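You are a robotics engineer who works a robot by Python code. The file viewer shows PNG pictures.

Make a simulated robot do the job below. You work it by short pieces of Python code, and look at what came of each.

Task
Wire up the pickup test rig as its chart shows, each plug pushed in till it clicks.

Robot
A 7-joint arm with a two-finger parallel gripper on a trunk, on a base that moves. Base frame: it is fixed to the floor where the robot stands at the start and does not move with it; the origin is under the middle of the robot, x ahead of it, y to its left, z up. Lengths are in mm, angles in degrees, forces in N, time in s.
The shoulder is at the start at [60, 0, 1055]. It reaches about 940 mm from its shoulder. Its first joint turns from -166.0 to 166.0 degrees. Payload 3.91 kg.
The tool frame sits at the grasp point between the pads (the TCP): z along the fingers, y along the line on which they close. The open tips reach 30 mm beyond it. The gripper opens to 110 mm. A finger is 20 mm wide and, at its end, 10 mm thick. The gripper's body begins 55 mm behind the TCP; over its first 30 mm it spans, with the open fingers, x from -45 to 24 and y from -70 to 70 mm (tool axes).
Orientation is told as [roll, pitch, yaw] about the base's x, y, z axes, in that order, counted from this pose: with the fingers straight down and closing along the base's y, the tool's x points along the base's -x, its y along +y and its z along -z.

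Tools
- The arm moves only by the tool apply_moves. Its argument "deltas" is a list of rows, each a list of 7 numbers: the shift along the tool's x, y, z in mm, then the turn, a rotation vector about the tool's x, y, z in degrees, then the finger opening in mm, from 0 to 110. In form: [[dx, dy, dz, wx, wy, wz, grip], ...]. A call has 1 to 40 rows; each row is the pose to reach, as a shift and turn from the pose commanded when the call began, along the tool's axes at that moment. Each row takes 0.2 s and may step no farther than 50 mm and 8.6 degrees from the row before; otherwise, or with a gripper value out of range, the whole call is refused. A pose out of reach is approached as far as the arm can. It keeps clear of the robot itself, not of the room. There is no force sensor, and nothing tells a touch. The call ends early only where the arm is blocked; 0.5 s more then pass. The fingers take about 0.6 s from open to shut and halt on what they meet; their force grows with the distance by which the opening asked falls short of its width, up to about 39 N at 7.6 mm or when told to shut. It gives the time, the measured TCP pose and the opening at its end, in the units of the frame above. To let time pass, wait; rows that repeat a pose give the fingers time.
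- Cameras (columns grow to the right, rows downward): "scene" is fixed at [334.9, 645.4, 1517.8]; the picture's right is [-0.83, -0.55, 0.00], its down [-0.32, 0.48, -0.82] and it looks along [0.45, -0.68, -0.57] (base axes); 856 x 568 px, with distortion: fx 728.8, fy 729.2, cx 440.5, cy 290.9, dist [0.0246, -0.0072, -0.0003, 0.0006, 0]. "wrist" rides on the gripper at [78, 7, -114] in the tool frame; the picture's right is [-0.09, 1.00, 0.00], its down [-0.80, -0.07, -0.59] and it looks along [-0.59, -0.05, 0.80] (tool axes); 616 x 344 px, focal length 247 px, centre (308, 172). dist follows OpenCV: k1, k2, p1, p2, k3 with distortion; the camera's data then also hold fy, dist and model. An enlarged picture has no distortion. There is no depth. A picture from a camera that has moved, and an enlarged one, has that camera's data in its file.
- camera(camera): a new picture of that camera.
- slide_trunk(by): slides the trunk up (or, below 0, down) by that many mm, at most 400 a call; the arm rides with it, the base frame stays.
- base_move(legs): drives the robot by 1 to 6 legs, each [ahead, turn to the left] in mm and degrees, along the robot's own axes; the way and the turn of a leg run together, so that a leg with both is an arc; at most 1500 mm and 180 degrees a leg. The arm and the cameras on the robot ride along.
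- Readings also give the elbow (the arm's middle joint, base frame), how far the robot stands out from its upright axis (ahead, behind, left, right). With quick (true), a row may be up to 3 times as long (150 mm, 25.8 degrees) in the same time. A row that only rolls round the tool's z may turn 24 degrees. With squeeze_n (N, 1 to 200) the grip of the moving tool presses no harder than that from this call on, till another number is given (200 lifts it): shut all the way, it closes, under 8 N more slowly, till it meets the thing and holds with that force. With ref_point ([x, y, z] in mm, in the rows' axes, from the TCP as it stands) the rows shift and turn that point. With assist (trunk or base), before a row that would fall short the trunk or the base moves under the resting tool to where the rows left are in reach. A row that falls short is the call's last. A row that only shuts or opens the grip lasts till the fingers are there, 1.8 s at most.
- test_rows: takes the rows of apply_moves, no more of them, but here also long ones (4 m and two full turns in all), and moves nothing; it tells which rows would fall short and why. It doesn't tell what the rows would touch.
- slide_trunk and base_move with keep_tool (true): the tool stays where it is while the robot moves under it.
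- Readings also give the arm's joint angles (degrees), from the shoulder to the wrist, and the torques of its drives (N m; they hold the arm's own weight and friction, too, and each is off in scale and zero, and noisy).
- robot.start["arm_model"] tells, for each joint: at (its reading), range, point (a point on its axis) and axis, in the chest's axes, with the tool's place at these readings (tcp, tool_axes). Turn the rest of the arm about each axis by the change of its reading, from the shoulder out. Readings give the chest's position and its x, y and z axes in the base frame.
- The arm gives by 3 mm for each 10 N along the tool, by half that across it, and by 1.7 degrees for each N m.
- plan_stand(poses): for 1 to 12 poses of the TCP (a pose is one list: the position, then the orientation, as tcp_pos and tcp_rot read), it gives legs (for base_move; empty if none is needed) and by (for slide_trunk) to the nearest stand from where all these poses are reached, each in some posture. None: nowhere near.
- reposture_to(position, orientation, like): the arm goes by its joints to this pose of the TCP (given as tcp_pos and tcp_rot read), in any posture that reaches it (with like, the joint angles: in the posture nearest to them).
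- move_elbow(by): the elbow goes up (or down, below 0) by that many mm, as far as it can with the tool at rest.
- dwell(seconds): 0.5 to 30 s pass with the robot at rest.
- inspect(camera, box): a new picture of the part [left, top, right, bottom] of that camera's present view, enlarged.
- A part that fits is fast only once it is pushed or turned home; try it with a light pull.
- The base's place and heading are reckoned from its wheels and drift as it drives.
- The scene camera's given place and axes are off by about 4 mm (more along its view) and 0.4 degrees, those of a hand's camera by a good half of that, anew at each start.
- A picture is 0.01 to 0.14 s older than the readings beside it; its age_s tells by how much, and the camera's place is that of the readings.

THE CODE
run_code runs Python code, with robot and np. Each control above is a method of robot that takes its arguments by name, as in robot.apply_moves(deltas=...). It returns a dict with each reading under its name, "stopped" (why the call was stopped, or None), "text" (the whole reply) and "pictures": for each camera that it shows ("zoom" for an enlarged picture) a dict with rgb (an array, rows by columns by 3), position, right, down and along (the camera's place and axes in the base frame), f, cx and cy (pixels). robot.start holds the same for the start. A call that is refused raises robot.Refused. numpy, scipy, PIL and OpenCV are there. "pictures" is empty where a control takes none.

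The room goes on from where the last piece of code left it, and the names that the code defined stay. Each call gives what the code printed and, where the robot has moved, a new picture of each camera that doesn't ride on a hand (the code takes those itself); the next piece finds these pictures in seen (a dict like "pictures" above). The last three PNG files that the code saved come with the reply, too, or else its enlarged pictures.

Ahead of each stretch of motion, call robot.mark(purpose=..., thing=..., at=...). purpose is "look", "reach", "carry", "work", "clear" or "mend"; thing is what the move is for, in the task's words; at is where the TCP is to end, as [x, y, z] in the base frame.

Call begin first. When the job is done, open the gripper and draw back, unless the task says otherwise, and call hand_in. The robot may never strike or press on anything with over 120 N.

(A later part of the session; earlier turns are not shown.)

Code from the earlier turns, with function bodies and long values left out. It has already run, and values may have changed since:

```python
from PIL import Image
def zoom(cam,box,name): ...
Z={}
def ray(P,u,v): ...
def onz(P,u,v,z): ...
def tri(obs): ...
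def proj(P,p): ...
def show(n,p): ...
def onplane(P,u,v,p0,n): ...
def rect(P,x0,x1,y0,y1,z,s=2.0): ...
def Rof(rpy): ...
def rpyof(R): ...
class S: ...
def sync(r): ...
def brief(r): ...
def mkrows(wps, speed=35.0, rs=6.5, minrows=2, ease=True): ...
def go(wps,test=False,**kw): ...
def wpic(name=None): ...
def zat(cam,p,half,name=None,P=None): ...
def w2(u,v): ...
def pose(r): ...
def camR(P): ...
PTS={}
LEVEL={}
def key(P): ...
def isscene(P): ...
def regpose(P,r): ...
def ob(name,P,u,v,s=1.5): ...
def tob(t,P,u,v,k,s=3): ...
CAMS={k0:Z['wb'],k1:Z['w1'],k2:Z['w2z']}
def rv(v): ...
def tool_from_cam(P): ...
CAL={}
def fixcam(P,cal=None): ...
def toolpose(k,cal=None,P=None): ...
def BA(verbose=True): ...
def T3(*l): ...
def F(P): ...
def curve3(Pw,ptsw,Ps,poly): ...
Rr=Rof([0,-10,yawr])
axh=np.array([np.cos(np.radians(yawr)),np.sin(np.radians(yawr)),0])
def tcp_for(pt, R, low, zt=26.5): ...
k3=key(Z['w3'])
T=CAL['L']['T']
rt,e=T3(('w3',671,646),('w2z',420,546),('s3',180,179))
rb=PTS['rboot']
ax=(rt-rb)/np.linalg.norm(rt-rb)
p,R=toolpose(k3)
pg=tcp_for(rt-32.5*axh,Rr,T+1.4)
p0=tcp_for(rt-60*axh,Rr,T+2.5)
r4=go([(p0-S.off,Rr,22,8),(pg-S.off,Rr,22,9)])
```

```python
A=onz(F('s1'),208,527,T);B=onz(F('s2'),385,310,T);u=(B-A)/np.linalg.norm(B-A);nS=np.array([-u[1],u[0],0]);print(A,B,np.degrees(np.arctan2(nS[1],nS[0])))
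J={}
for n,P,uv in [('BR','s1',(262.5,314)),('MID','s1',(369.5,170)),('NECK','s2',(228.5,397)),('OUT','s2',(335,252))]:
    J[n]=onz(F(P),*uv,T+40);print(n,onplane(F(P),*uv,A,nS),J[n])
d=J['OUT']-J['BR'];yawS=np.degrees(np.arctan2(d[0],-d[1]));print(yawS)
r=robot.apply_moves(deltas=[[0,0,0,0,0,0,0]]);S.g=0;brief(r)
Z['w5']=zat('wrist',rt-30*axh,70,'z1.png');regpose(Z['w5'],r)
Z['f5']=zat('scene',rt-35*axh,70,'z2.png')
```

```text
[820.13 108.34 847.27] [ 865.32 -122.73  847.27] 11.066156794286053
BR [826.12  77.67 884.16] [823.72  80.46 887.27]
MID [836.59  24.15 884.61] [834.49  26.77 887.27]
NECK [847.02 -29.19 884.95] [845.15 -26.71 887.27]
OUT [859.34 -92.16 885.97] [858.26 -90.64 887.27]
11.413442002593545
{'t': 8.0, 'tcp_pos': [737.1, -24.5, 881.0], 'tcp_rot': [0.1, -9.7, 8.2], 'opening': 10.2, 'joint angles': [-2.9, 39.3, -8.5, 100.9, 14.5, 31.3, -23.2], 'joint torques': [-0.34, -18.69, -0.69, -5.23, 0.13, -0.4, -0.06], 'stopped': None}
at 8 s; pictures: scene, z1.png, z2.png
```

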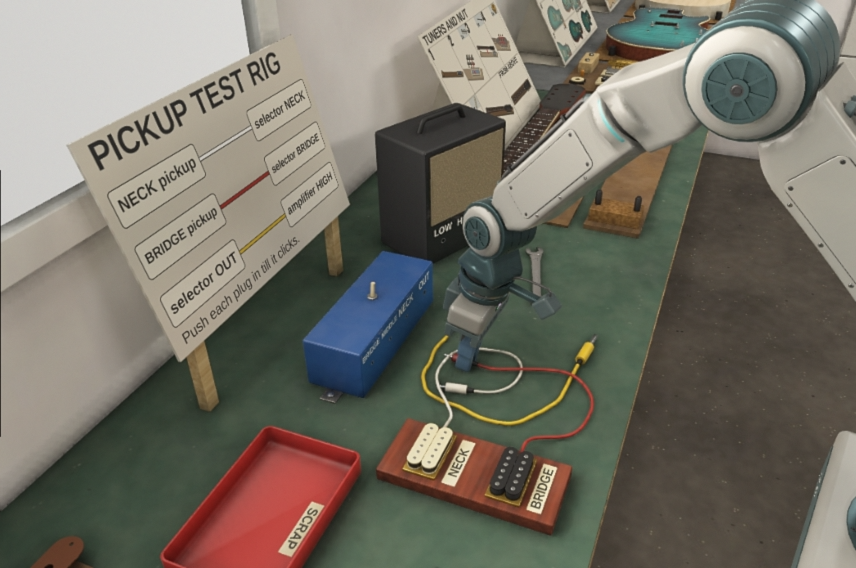

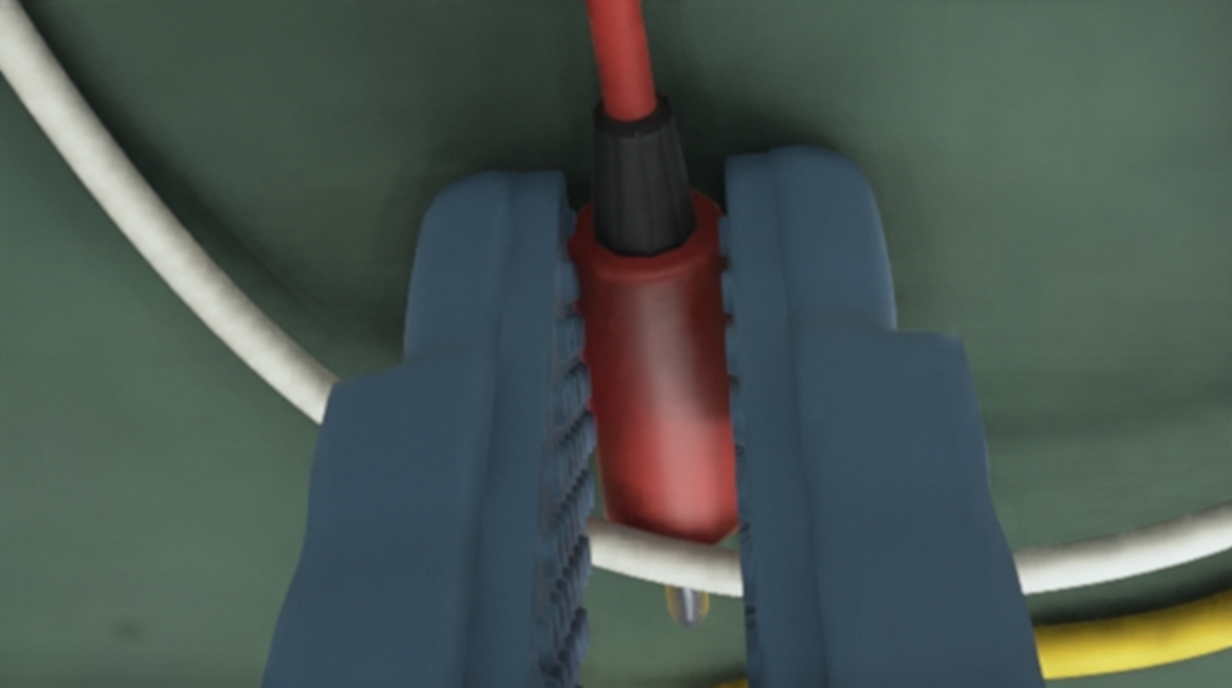

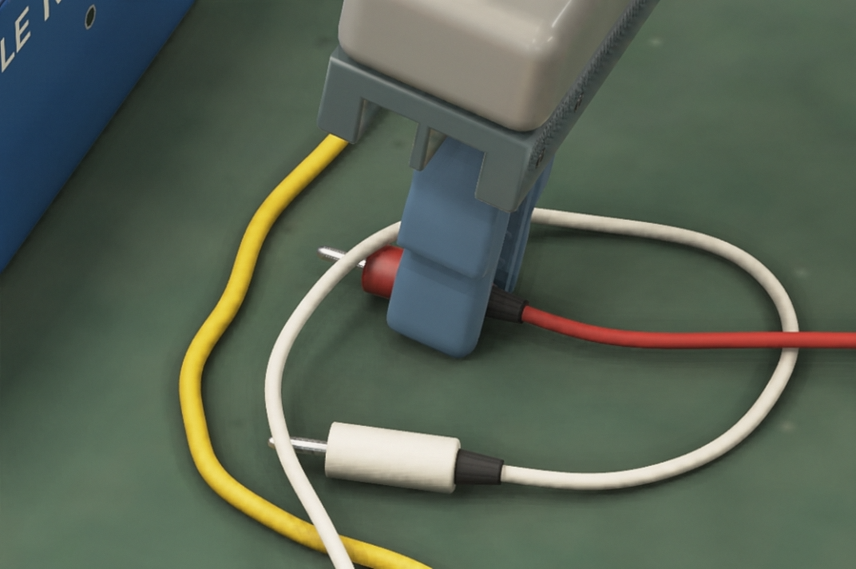

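```python
k5=key(Z['w5']);p5,R5=toolpose(k5,P=Z['w5'])
tip5,e=T3(('w5',687,623),('f5',319,250));bt5,e2=T3(('w5',632,115),('f5',523,312))
tipT=(tip5-p5)@R5;btT=(bt5-p5)@R5;print(tip5,e,bt5,e2,tipT,btT)
yawS=11.2;nS=np.array([np.cos(np.radians(yawS)),np.sin(np.radians(yawS)),0]);RS=Rof([0,-10,yawS])
pre=J['BR']-14*nS-RS@tipT;print(pre)
robot.mark(purpose='carry',thing='red plug to selector BRIDGE',at=(J['BR']+13*nS-RS@tipT).round(1).tolist())
b=S.p.copy()
r6=go([(b-20*axh+[0,0,3],Rr,0,10),(b-24*axh+[0,2,25],Rr,0,16),(b+[-10,35,62],Rof([0,-10,9.5]),0,22)])
Z['w6']=wpic('z1.png');regpose(Z['w6'],r6)
Z['f6']=zat('scene',[690,10,865],130,'z2.png')
```

```text
[775.64 -18.5  854.51] [0.31, 0.31] [725.26 -25.91 854.07] [0.26, 0.26] [-33.66  -0.18  33.03] [16.59 -0.3  24.78]
[771.81  70.36 913.95]
{'t': 9.8, 'tcp_pos': [726.2, 11.1, 941.5], 'tcp_rot': [0.1, -10.0, 9.5], 'opening': 10.2, 'joint angles': [-9.5, 32.3, -12.1, 102.1, 13.7, 37.0, -19.9], 'joint torques': [0.27, -18.61, -1.18, -6.63, 0.09, -0.19, -0.03], 'stopped': None}
7 rows; meas-cmd [-0.75 -0.6   0.92] [0.1  0.02 0.02]
at 10 s; pictures: scene, z1.png, z2.png
```

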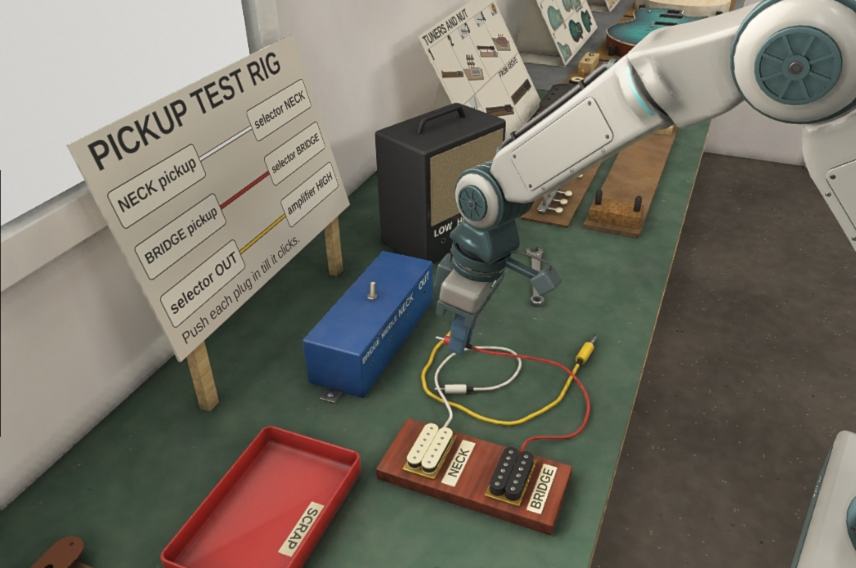

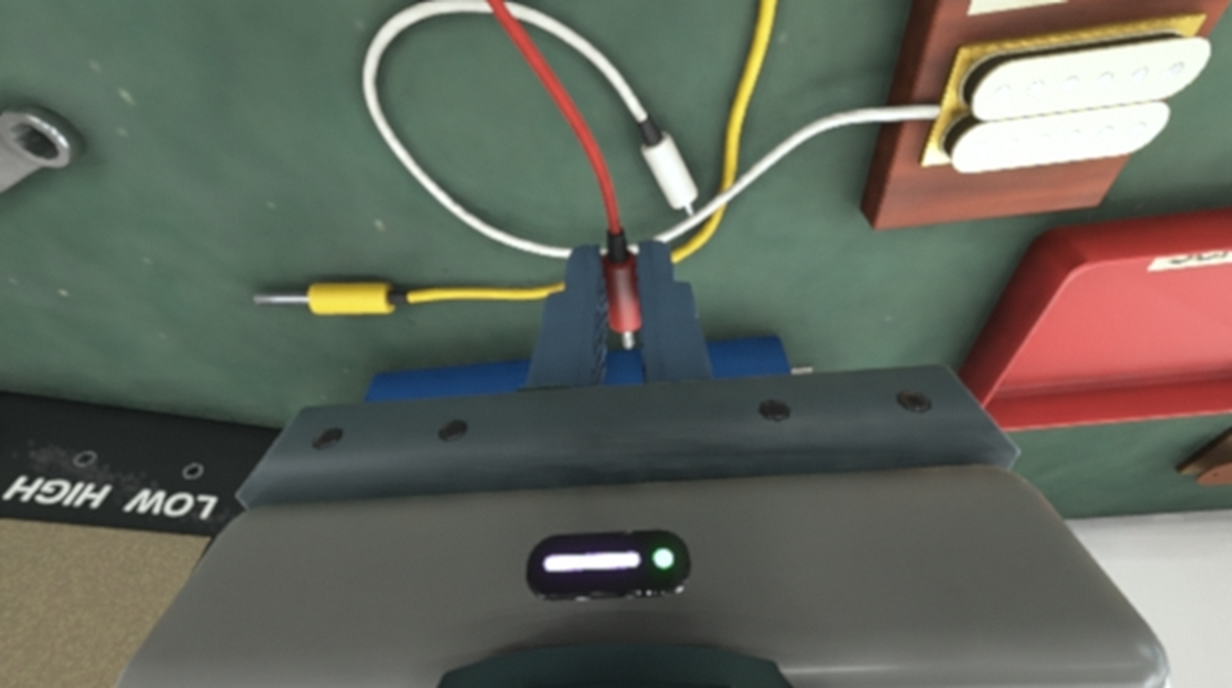

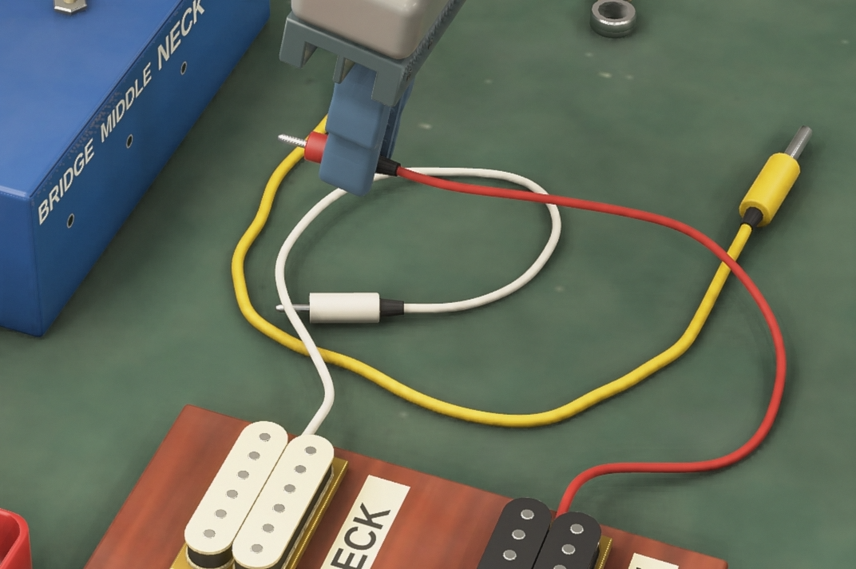

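```python
S.off=np.array([0,-.6,1.])
pre=J['BR']-12*nS-RS@tipT+[0,0,-1]
r7=go([(pre-S.off-14*nS+[0,-3,8],RS,0,22),(pre-S.off,RS,0,12)])
Z['w7']=zat('wrist',J['BR']-12*nS,52,'z1.png');regpose(Z['w7'],r7)
Z['f7']=zat('scene',J['BR']-20*nS,70,'z2.png')
Z['w7f']=wpic('z3.png')
```

```text
{'t': 11.5, 'tcp_pos': [773.8, 69.9, 913.2], 'tcp_rot': [0.1, -10.0, 11.1], 'opening': 10.2, 'joint angles': [-14.0, 40.9, -11.2, 91.3, 13.2, 39.2, -14.5], 'joint torques': [-0.51, -20.82, -1.52, -6.65, 0.07, -0.22, 0.01], 'stopped': None}
6 rows; meas-cmd [ 0.03 -1.45  1.25] [ 0.1   0.02 -0.08]
at 12 s; pictures: scene, z1.png, z2.png, z3.png
```

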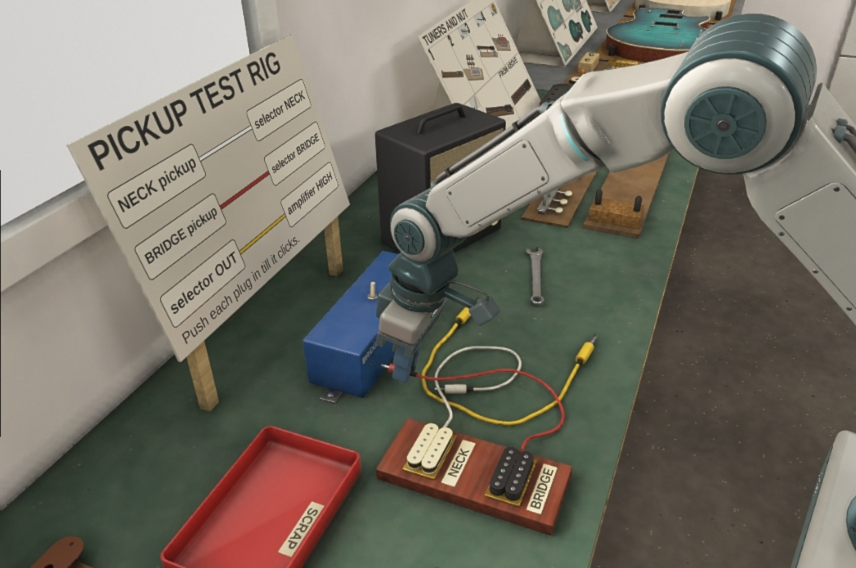

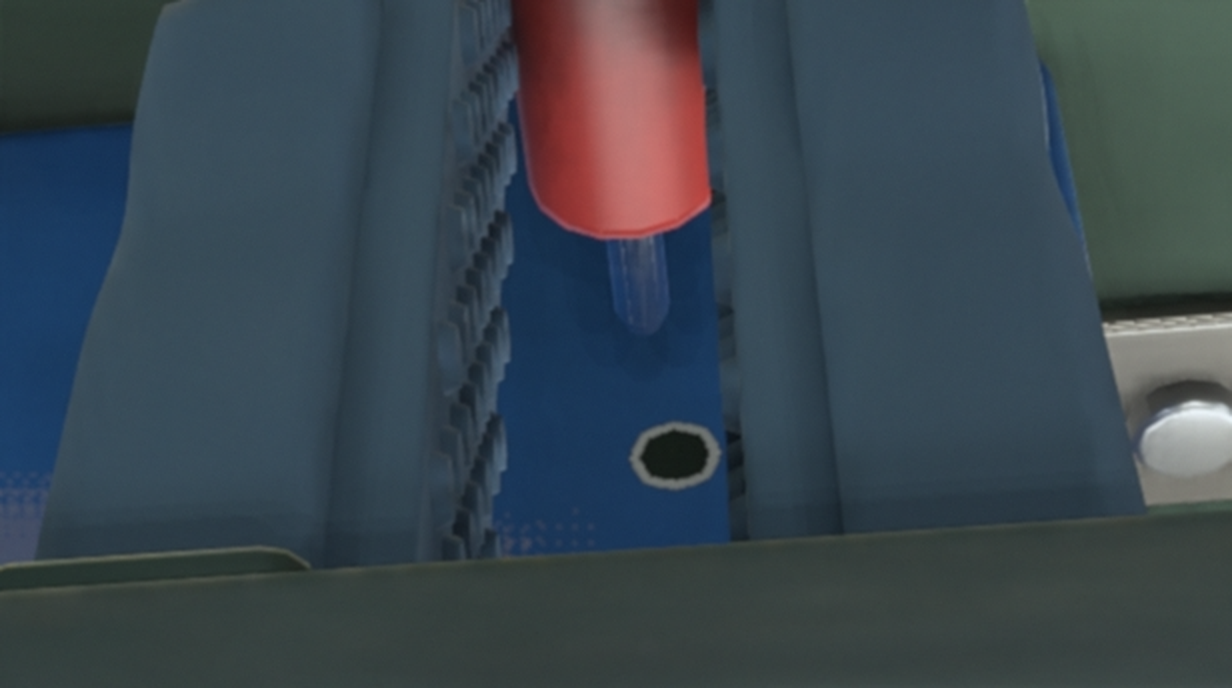

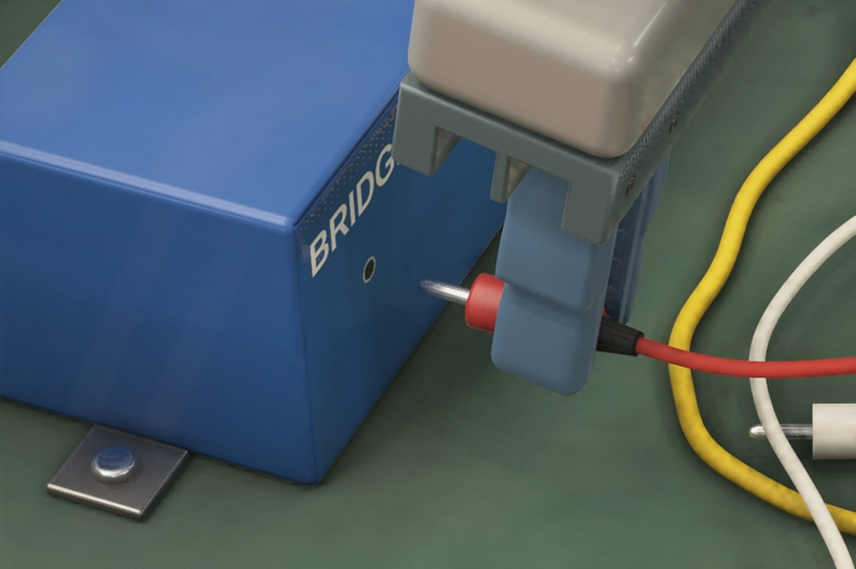

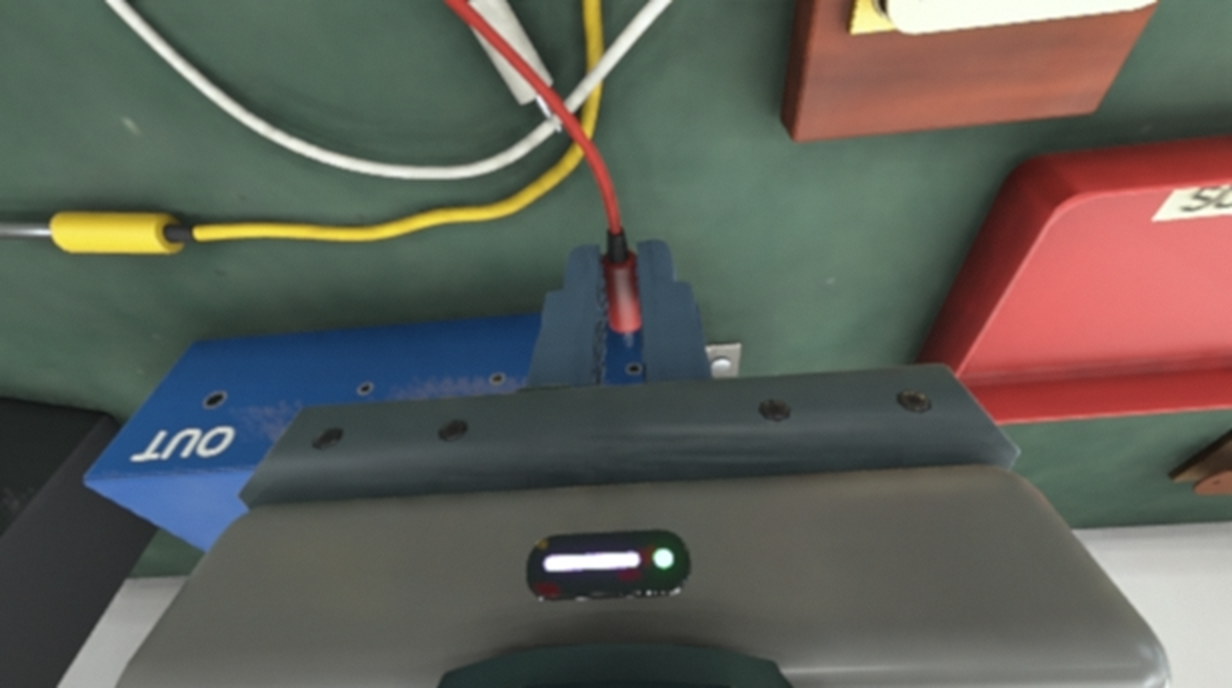

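```python
k7=key(Z['w7']);CAMS[k7]=Z['w7']
Z['w7o']=zat('wrist',(J['OUT']+J['NECK'])/2,60,'z1.png')
Z['w7m']=zat('wrist',(J['MID']),52,'z2.png')
Z['w7b']=zat('wrist',J['BR']-40*nS,52,'z3.png')
```

```text
at 12 s; pictures: z1.png, z2.png, z3.png
```

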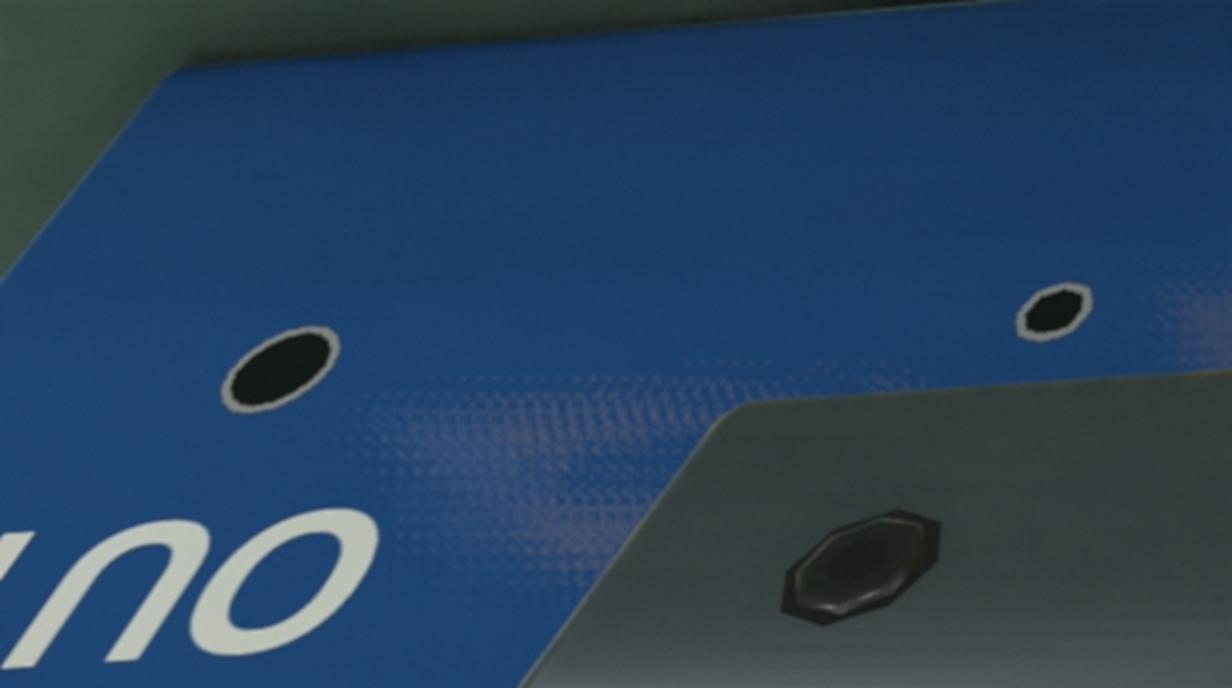

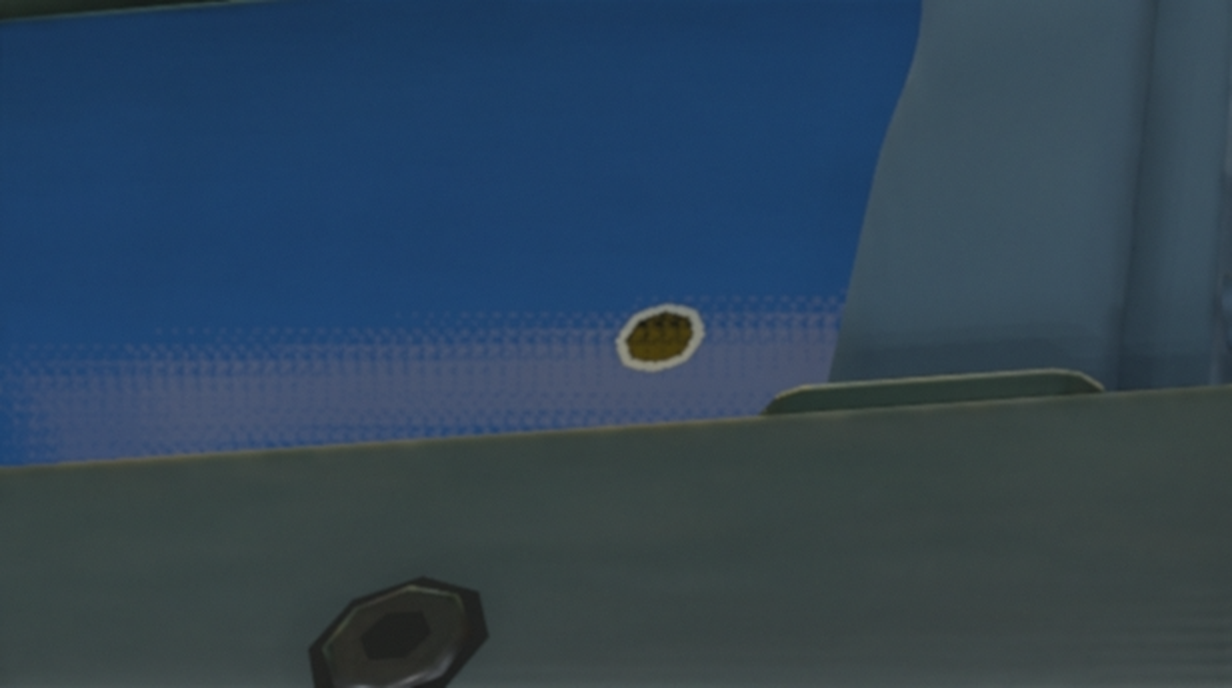

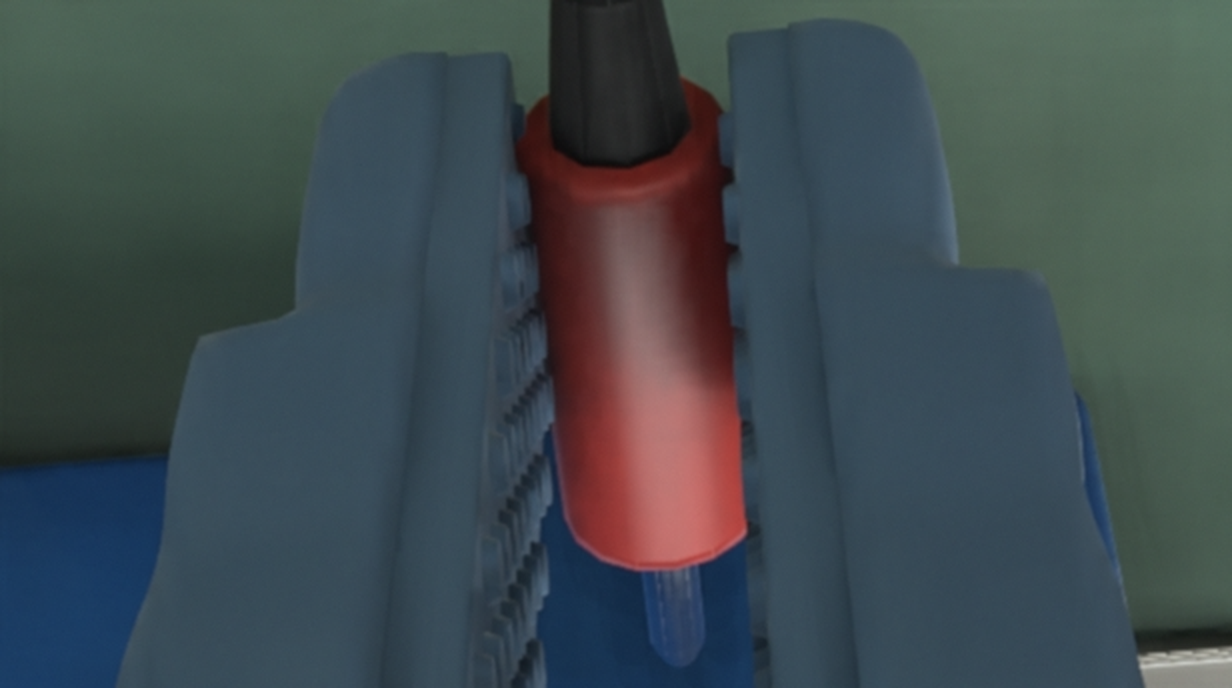

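```python
ob('BR','w7',675,456);ob('BR','f7',369.5,269.5,1);ob('BR','s1',262.5,314,1)
ob('MID','w7m',660.5,338);ob('MID','s1',369.5,170,1);ob('MID','s2',130,529,1)
ob('NECK','w7o',1054,311.5);ob('NECK','s2',228.5,397,1);ob('NECK','s1',467.5,37,1)
ob('OUT','w7o',280.5,369.5);ob('OUT','s2',335,252,1)
for n in ('BR','MID','NECK','OUT'):LEVEL[n]='jack'
BA();T=CAL['L']['T']
for n in ('BR','MID','NECK','OUT','HIGH'):print(n,PTS[n])
d=PTS['OUT']-PTS['BR'];print(np.degrees(np.arctan2(d[0],-d[1])))
hole,e=T3(('w7',675,456),('f7',369.5,269.5));tip,e2=T3(('w7',644.5,329),('f7',420,283.5));print(hole,e,tip,e2)
latS=np.cross([0,0,1],nS)
dd=hole-tip;print('along,lat,up',dd@nS,dd@latS,dd[2])
p7,R7=toolpose(k7);print((tip-p7)@R7,tipT)
def axis3(Pw,a,b,Ps,c,d):
    def pl(P,a,b):
        Q=F(P)
        if not isscene(Z[P]):a=w2(*a);b=w2(*b)
        o,d1=ray(Q,*a);_,d2=ray(Q,*b);n=np.cross(d1,d2);return n/np.linalg.norm(n),o
    n1,o1=pl(Pw,a,b);n2,o2=pl(Ps,c,d);v=np.cross(n1,n2);v/=np.linalg.norm(v)
    return v,(n1,o1,n2,o2)
v,pls=axis3('w7',(606,0),(644.5,329),'f7',(636,343),(420,283.5));v*=np.sign(v@nS);print('axis yaw',np.degrees(np.arctan2(v[1],v[0])),'pitch up',np.degrees(np.arcsin(v[2])))
def hit(pls,p0,n): return np.linalg.solve(np.array([pls[0],pls[2],n]),[pls[0]@pls[1],pls[2]@pls[3],n@p0])
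h=hit(pls,hole,nS);print('hole - axis hit',(hole-h)@latS,(hole-h)[2])
```

```text
cost 34.576948347356385 100
{'sr': array([ 0.18, -0.22,  0.04]), 'st': array([ 4.41, -3.02, -3.18]), 'mr': array([ 0.12, -0.04,  0.19]), 'mt': array([-0.04, -1.19, -2.32]), 'pose': {(np.float64(270.6), np.float64(222.2), np.float64(1328.4)): array([ 0.34, -0.64, -0.13, -0.05, -0.01, -0.  ]), (np.float64(391.3), np.float64(223.9), np.float64(1328.1)): array([-0.12, -0.11,  0.12, -0.02,  0.01, -0.01]), (np.float64(594.8), np.float64(-32.1), np.float64(1064.8)): array([ 0.04,  0.03,  0.44, -0.06, -0.06, -0.04]), (np.float64(612.6), np.float64(-36.6), np.float64(987.1)): array([ 0.01,  0.13, -0.34,  0.05,  0.04, -0.03]), (np.float64(677.0), np.float64(57.9), np.float64(1013.5)): array([-0.05,  0.08, -0.13,  0.  ,  0.01, -0.  ])}} {'T': np.float64(847.3488782247981), 'jack': np.float64(888.0285493231539), 'lab': np.float64(865.6167939908381), 'pole': np.float64(880.2670594270105)}
tool [10. 12. 30.] [-3.31  0.42]
tool [ 10. -12.  30.] [ 3.54 -0.44]
tool [ 10. -12.  30.] [ 4.14 -1.12]
tool [ 10.  -54.9  30. ] [-1.13  1.04]
tool [-10.  -54.9  30. ] [-0.83  0.28]
tool [10.  54.9 30. ] [0.24 0.7 ]
tool [ 10.  -10.9  30. ] [ 1.18 -1.74]
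BR [823.22  81.   888.04]
MID [834.06  27.29 888.03]
NECK [844.87 -26.43 888.01]
OUT [857.74 -89.91 888.03]
HIGH [ 905.95 -285.78  887.54]
11.41857628166857
[823.2   81.02 888.02] [0.04, 0.04] [812.18  77.67 886.91] [0.1, 0.1]
along,lat,up 11.458815703956823 1.142836594313486 1.1039047454240745
[-34.24  -0.01  33.4 ] [-33.66  -0.18  33.03]
axis yaw 11.602649671242656 pitch up 0.5526714331597827
hole - axis hit 1.1085491246156425 1.1442808965431368
at 12 s; pictures: none, as the robot has not moved
```

```python
yawS=11.4;nS=np.array([np.cos(np.radians(yawS)),np.sin(np.radians(yawS)),0]);latS=np.cross([0,0,1],nS);UP=np.array([0,0,1.])
r8=go([(S.p+9*nS+1.13*latS+1.1*UP,RS,0,6)])
Z['w8']=zat('wrist',PTS['BR']-8*nS,52,'z1.png');regpose(Z['w8'],r8)
Z['f8']=zat('scene',PTS['BR']-10*nS,70)
def crop(P,c,h,name,k=4):
    P=Z[P] if isinstance(P,str) else P
    u,v=proj(F(P),c);l,t=int(u-h*1.5),int(v-h)
    Image.fromarray(P['rgb']).crop((l,t,l+3*h,t+2*h)).resize((3*h*k,2*h*k),Image.BICUBIC).save(name);print('crop origin',l,t,'x',k)
    return lambda a,b:(l+(a+.5)/k-.5,t+(b+.5)/k-.5)
cf=crop('f8',PTS['BR']-10*nS,80,'z2.png')
```

```text
{'t': 12.6, 'tcp_pos': [782.4, 72.5, 914.0], 'tcp_rot': [0.1, -10.0, 11.1], 'opening': 10.2, 'joint angles': [-14.1, 42.0, -11.2, 89.0, 13.1, 40.3, -14.1], 'joint torques': [-0.03, -21.6, -1.4, -7.0, 0.03, -0.08, -0.03], 'stopped': None}
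3 rows; meas-cmd [ 0.03 -1.74  0.95] [ 0.1   0.02 -0.08]
crop origin 333 212 x 4
at 13 s; pictures: scene, z1.png, z2.png
```

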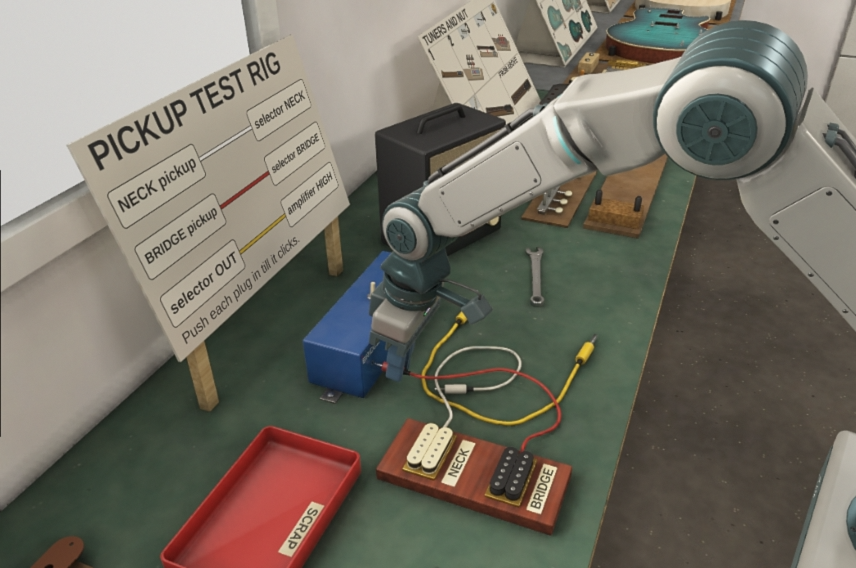

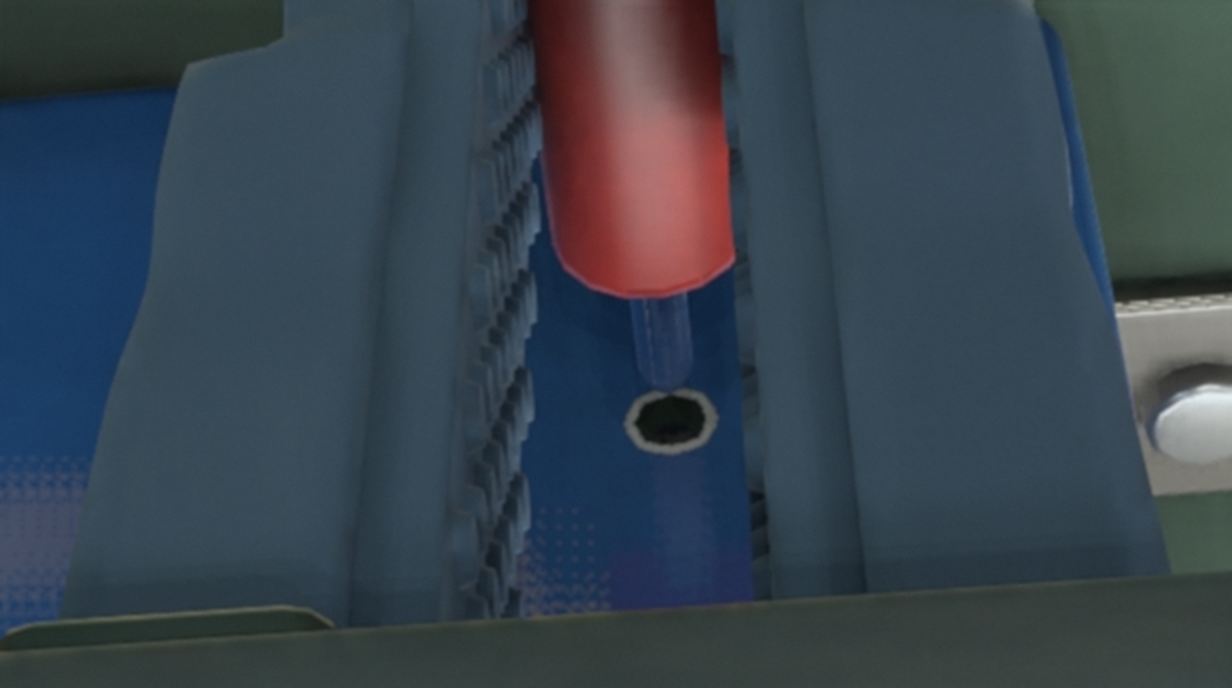

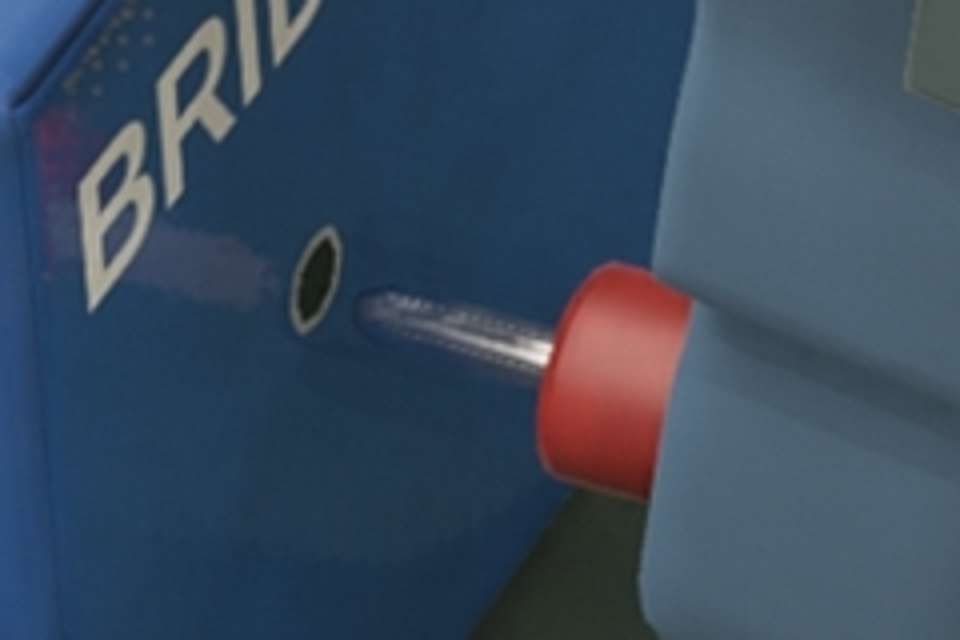

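```python
hole,e=T3(('w8',671.5,422),('f8',*cf(317,280)));tip,e2=T3(('w8',667,386),('f8',*cf(357,304)));print(hole,e,tip,e2)
dd=hole-tip;print('along,lat,up',dd@nS,dd@latS,dd[2])
v,pls=axis3('w8',(623,0),(667,386),'f8',cf(548,360),cf(370,308));v*=np.sign(v@nS);print('axis yaw',np.degrees(np.arctan2(v[1],v[0])),'pitch up',np.degrees(np.arcsin(v[2])))
h=hit(pls,hole,nS);print('hole - axis hit',(hole-h)@latS,(hole-h)[2])
print(toolpose(key(Z['w8']),P=Z['w8'])[0]-toolpose(k7,dict(CAL,pose={}))[0])
```

```text
[823.14  81.21 888.33] [0.14, 0.14] [820.91  80.67 887.29] [0.14, 0.14]
along,lat,up 2.295546497363098 0.08102724167407627 1.0333387468191404
axis yaw 11.501060988764976 pitch up 1.5861656784607914
hole - axis hit 0.1355193231962836 1.1767654923597775
[8.91 3.23 0.3 ]
at 13 s; pictures: none, as the robot has not moved
```

```python
robot.mark(purpose='work',thing='push the red plug into selector BRIDGE',at=(S.p+17*nS).round(1).tolist())
b=S.p+0.1*latS+1.0*UP
r9=go([(b+1.5*nS,RS,0,1.5),(b+17.5*nS,RS,0,4)])
Z['w9']=zat('wrist',PTS['BR']-8*nS,52,'z1.png');regpose(Z['w9'],r9)
Z['f9']=zat('scene',PTS['BR']-10*nS,70,'z2.png')
d=toolpose(key(Z['w9']),P=Z['w9'])[0]-toolpose(key(Z['w8']),P=Z['w8'])[0];print(d@nS,d@latS,d[2])
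```

```text
{'t': 14.5, 'tcp_pos': [796.8, 75.2, 915.3], 'tcp_rot': [0.1, -9.4, 11.0], 'opening': 10.2, 'joint angles': [-14.0, 44.1, -11.4, 84.8, 12.8, 42.9, -13.3], 'joint torques': [-0.89, -21.72, -0.77, -10.03, 0.47, -1.94, 0.01], 'stopped': None}
7 rows; meas-cmd [-2.7  -2.6   1.25] [-0.02  0.61 -0.18]
14.586474972847569 0.07538504418494174 0.701933869015761
at 14 s; pictures: scene, z1.png, z2.png
```

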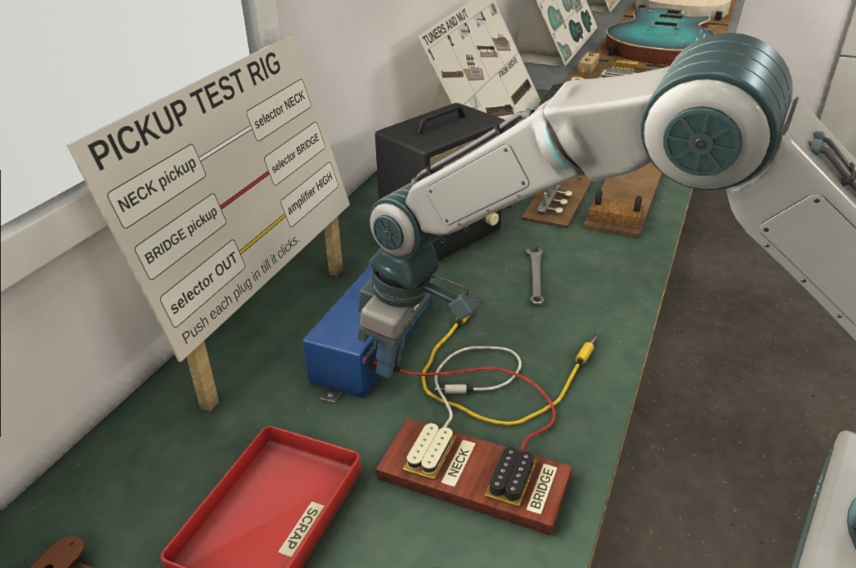

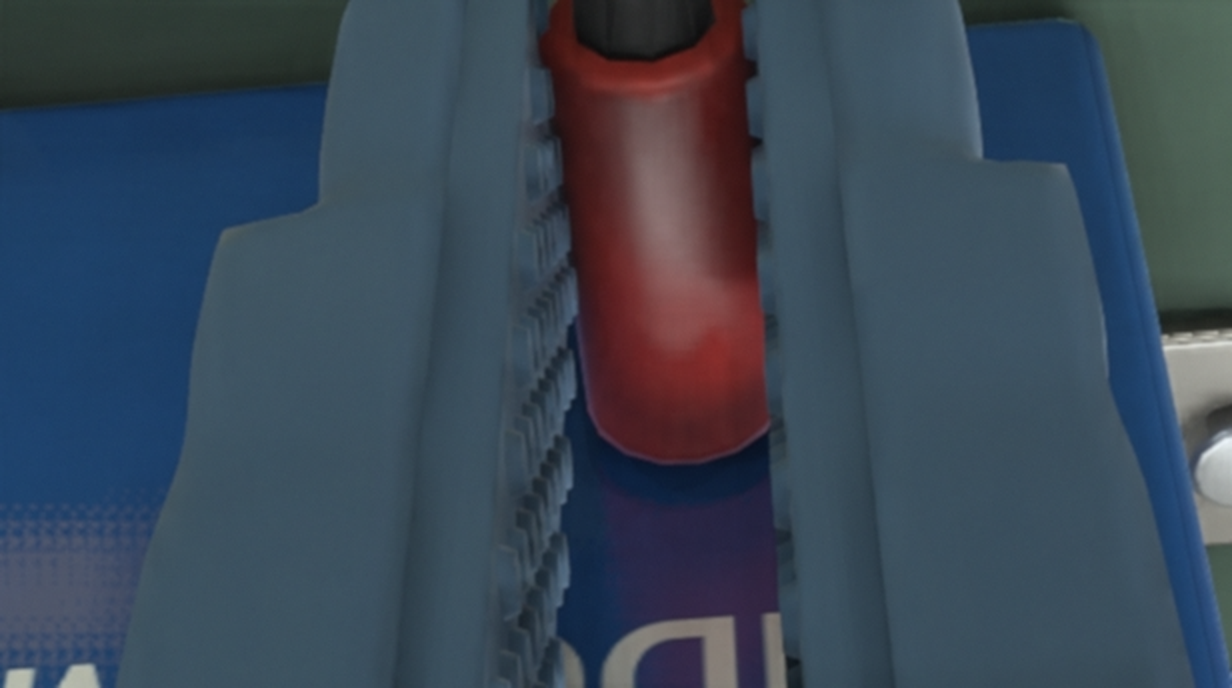

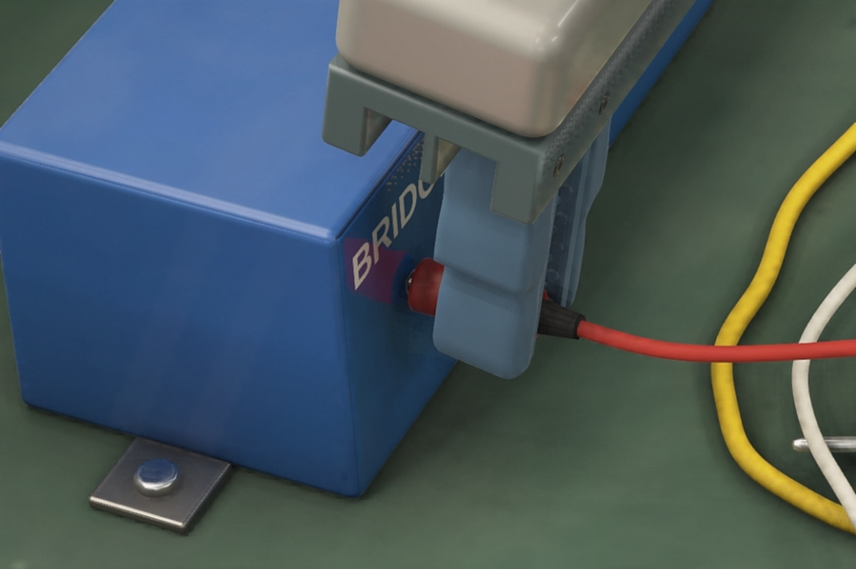

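```python
def snap(tag,c,r,ref,n=None,half=75):
    n=nS if n is None else n;l=np.cross(UP,n)
    Z['w'+tag]=zat('wrist',c-8*n,52,'z1.png');regpose(Z['w'+tag],r)
    Z['f'+tag]=zat('scene',c-10*n,70)
    cf=crop('f'+tag,c-10*n,half,'z2.png')
    d=toolpose(key(Z['w'+tag]),P=Z['w'+tag])[0]-toolpose(key(Z[ref]),P=Z[ref])[0];print('moved',round(d@n,2),round(d@l,2),round(d[2],2))
    return cf
r10=go([(S.p+4*nS,RS,0,2)])
cf=snap('10',PTS['BR'],r10,'w8')
```

```text
{'t': 15.3, 'tcp_pos': [798.8, 75.8, 915.0], 'tcp_rot': [0.1, -9.3, 11.1], 'opening': 10.2, 'joint angles': [-13.9, 44.6, -11.3, 83.9, 12.8, 43.5, -13.3], 'joint torques': [-0.81, -21.66, -0.81, -11.21, 0.4, -2.72, 0.04], 'stopped': None}
3 rows; meas-cmd [-4.62 -2.79  0.95] [-0.04  0.71 -0.08]
crop origin 341 217 x 4
moved 16.8 0.33 0.59
at 15 s; pictures: scene, z1.png, z2.png
```

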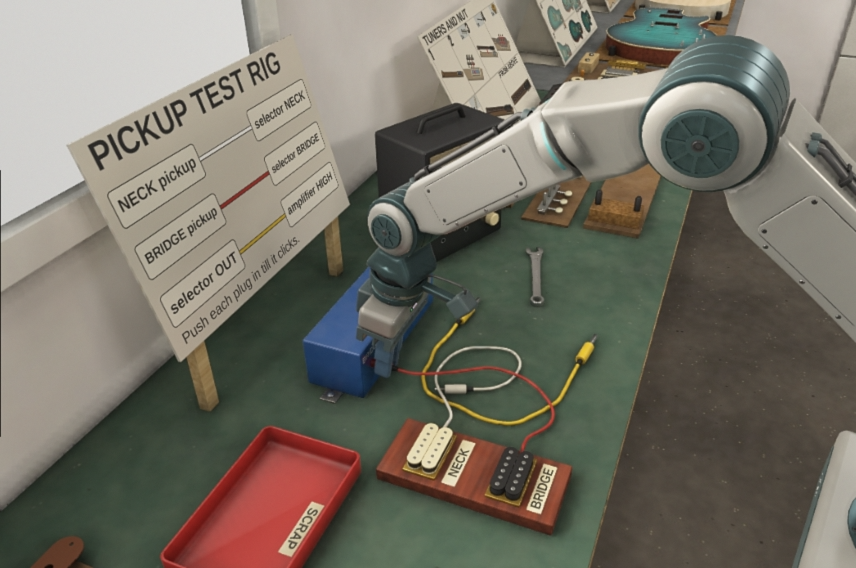

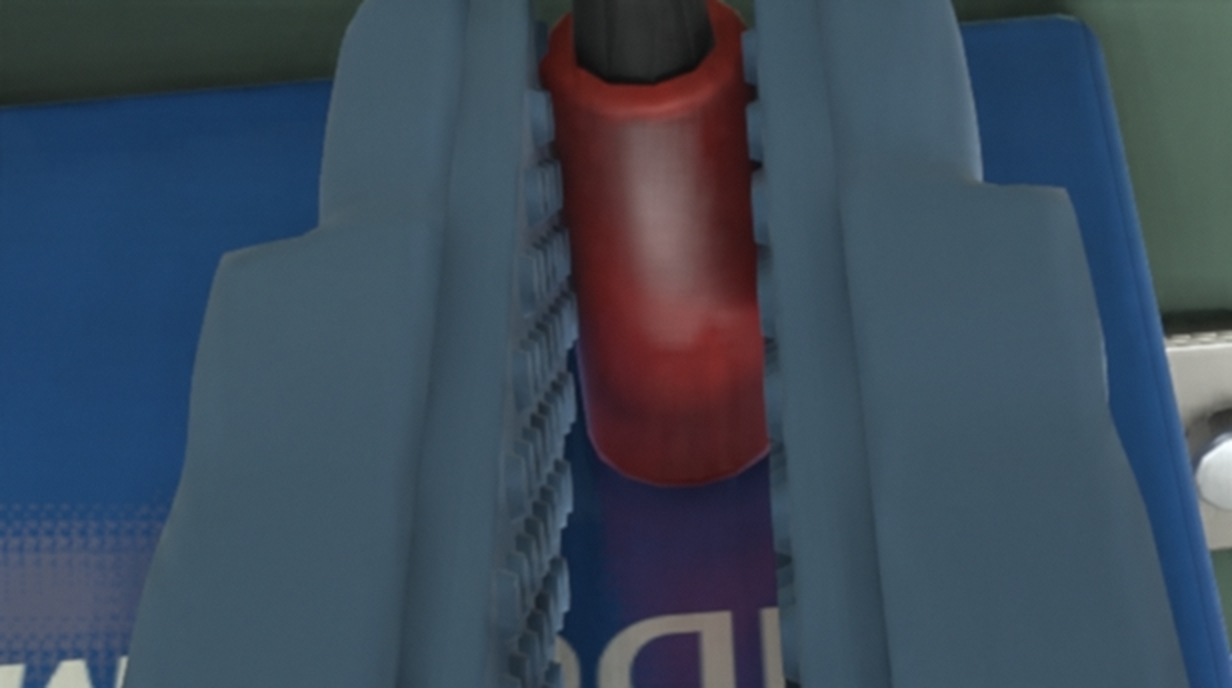

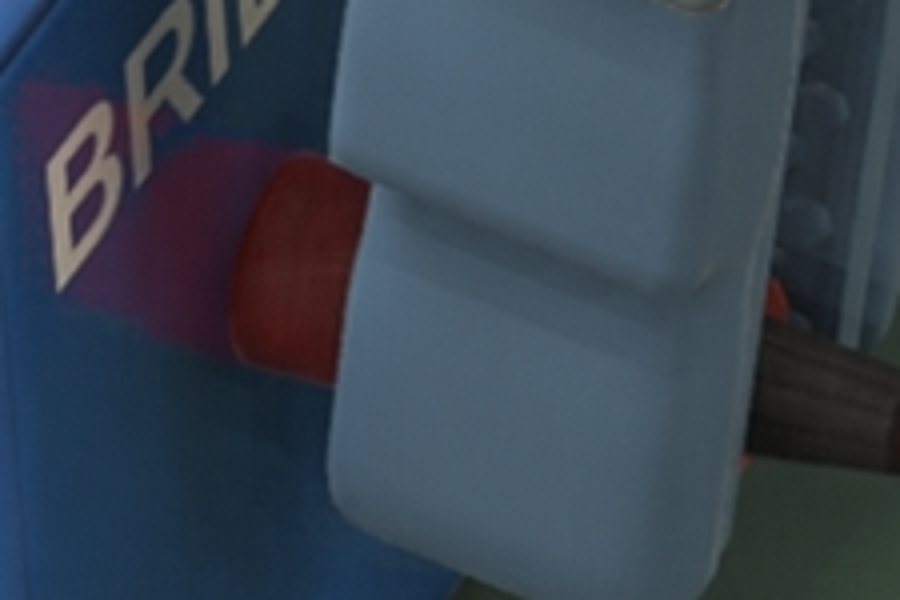

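```python
robot.mark(purpose='work',thing='light pull on the red plug',at=(S.p-6.5*nS).round(1).tolist())
r11=go([(S.p-6.6*nS,RS,0,3)])
cf=snap('11',PTS['BR'],r11,'w8')
Z['f11a']=zat('scene',[720,20,865],100,'z3.png')
```

```text
{'t': 16.3, 'tcp_pos': [798.5, 75.8, 914.6], 'tcp_rot': [0.0, -10.0, 11.1], 'opening': 10.2, 'joint angles': [-14.0, 43.9, -11.3, 85.0, 12.9, 42.2, -13.4], 'joint torques': [-1.34, -22.11, -1.17, -5.89, 0.14, 0.44, 0.02], 'stopped': None}
4 rows; meas-cmd [ 1.55 -1.48  0.55] [-0.   0.  -0.1]
crop origin 341 217 x 4
moved 16.81 -0.48 0.85
at 16 s; pictures: scene, z1.png, z2.png, z3.png
```

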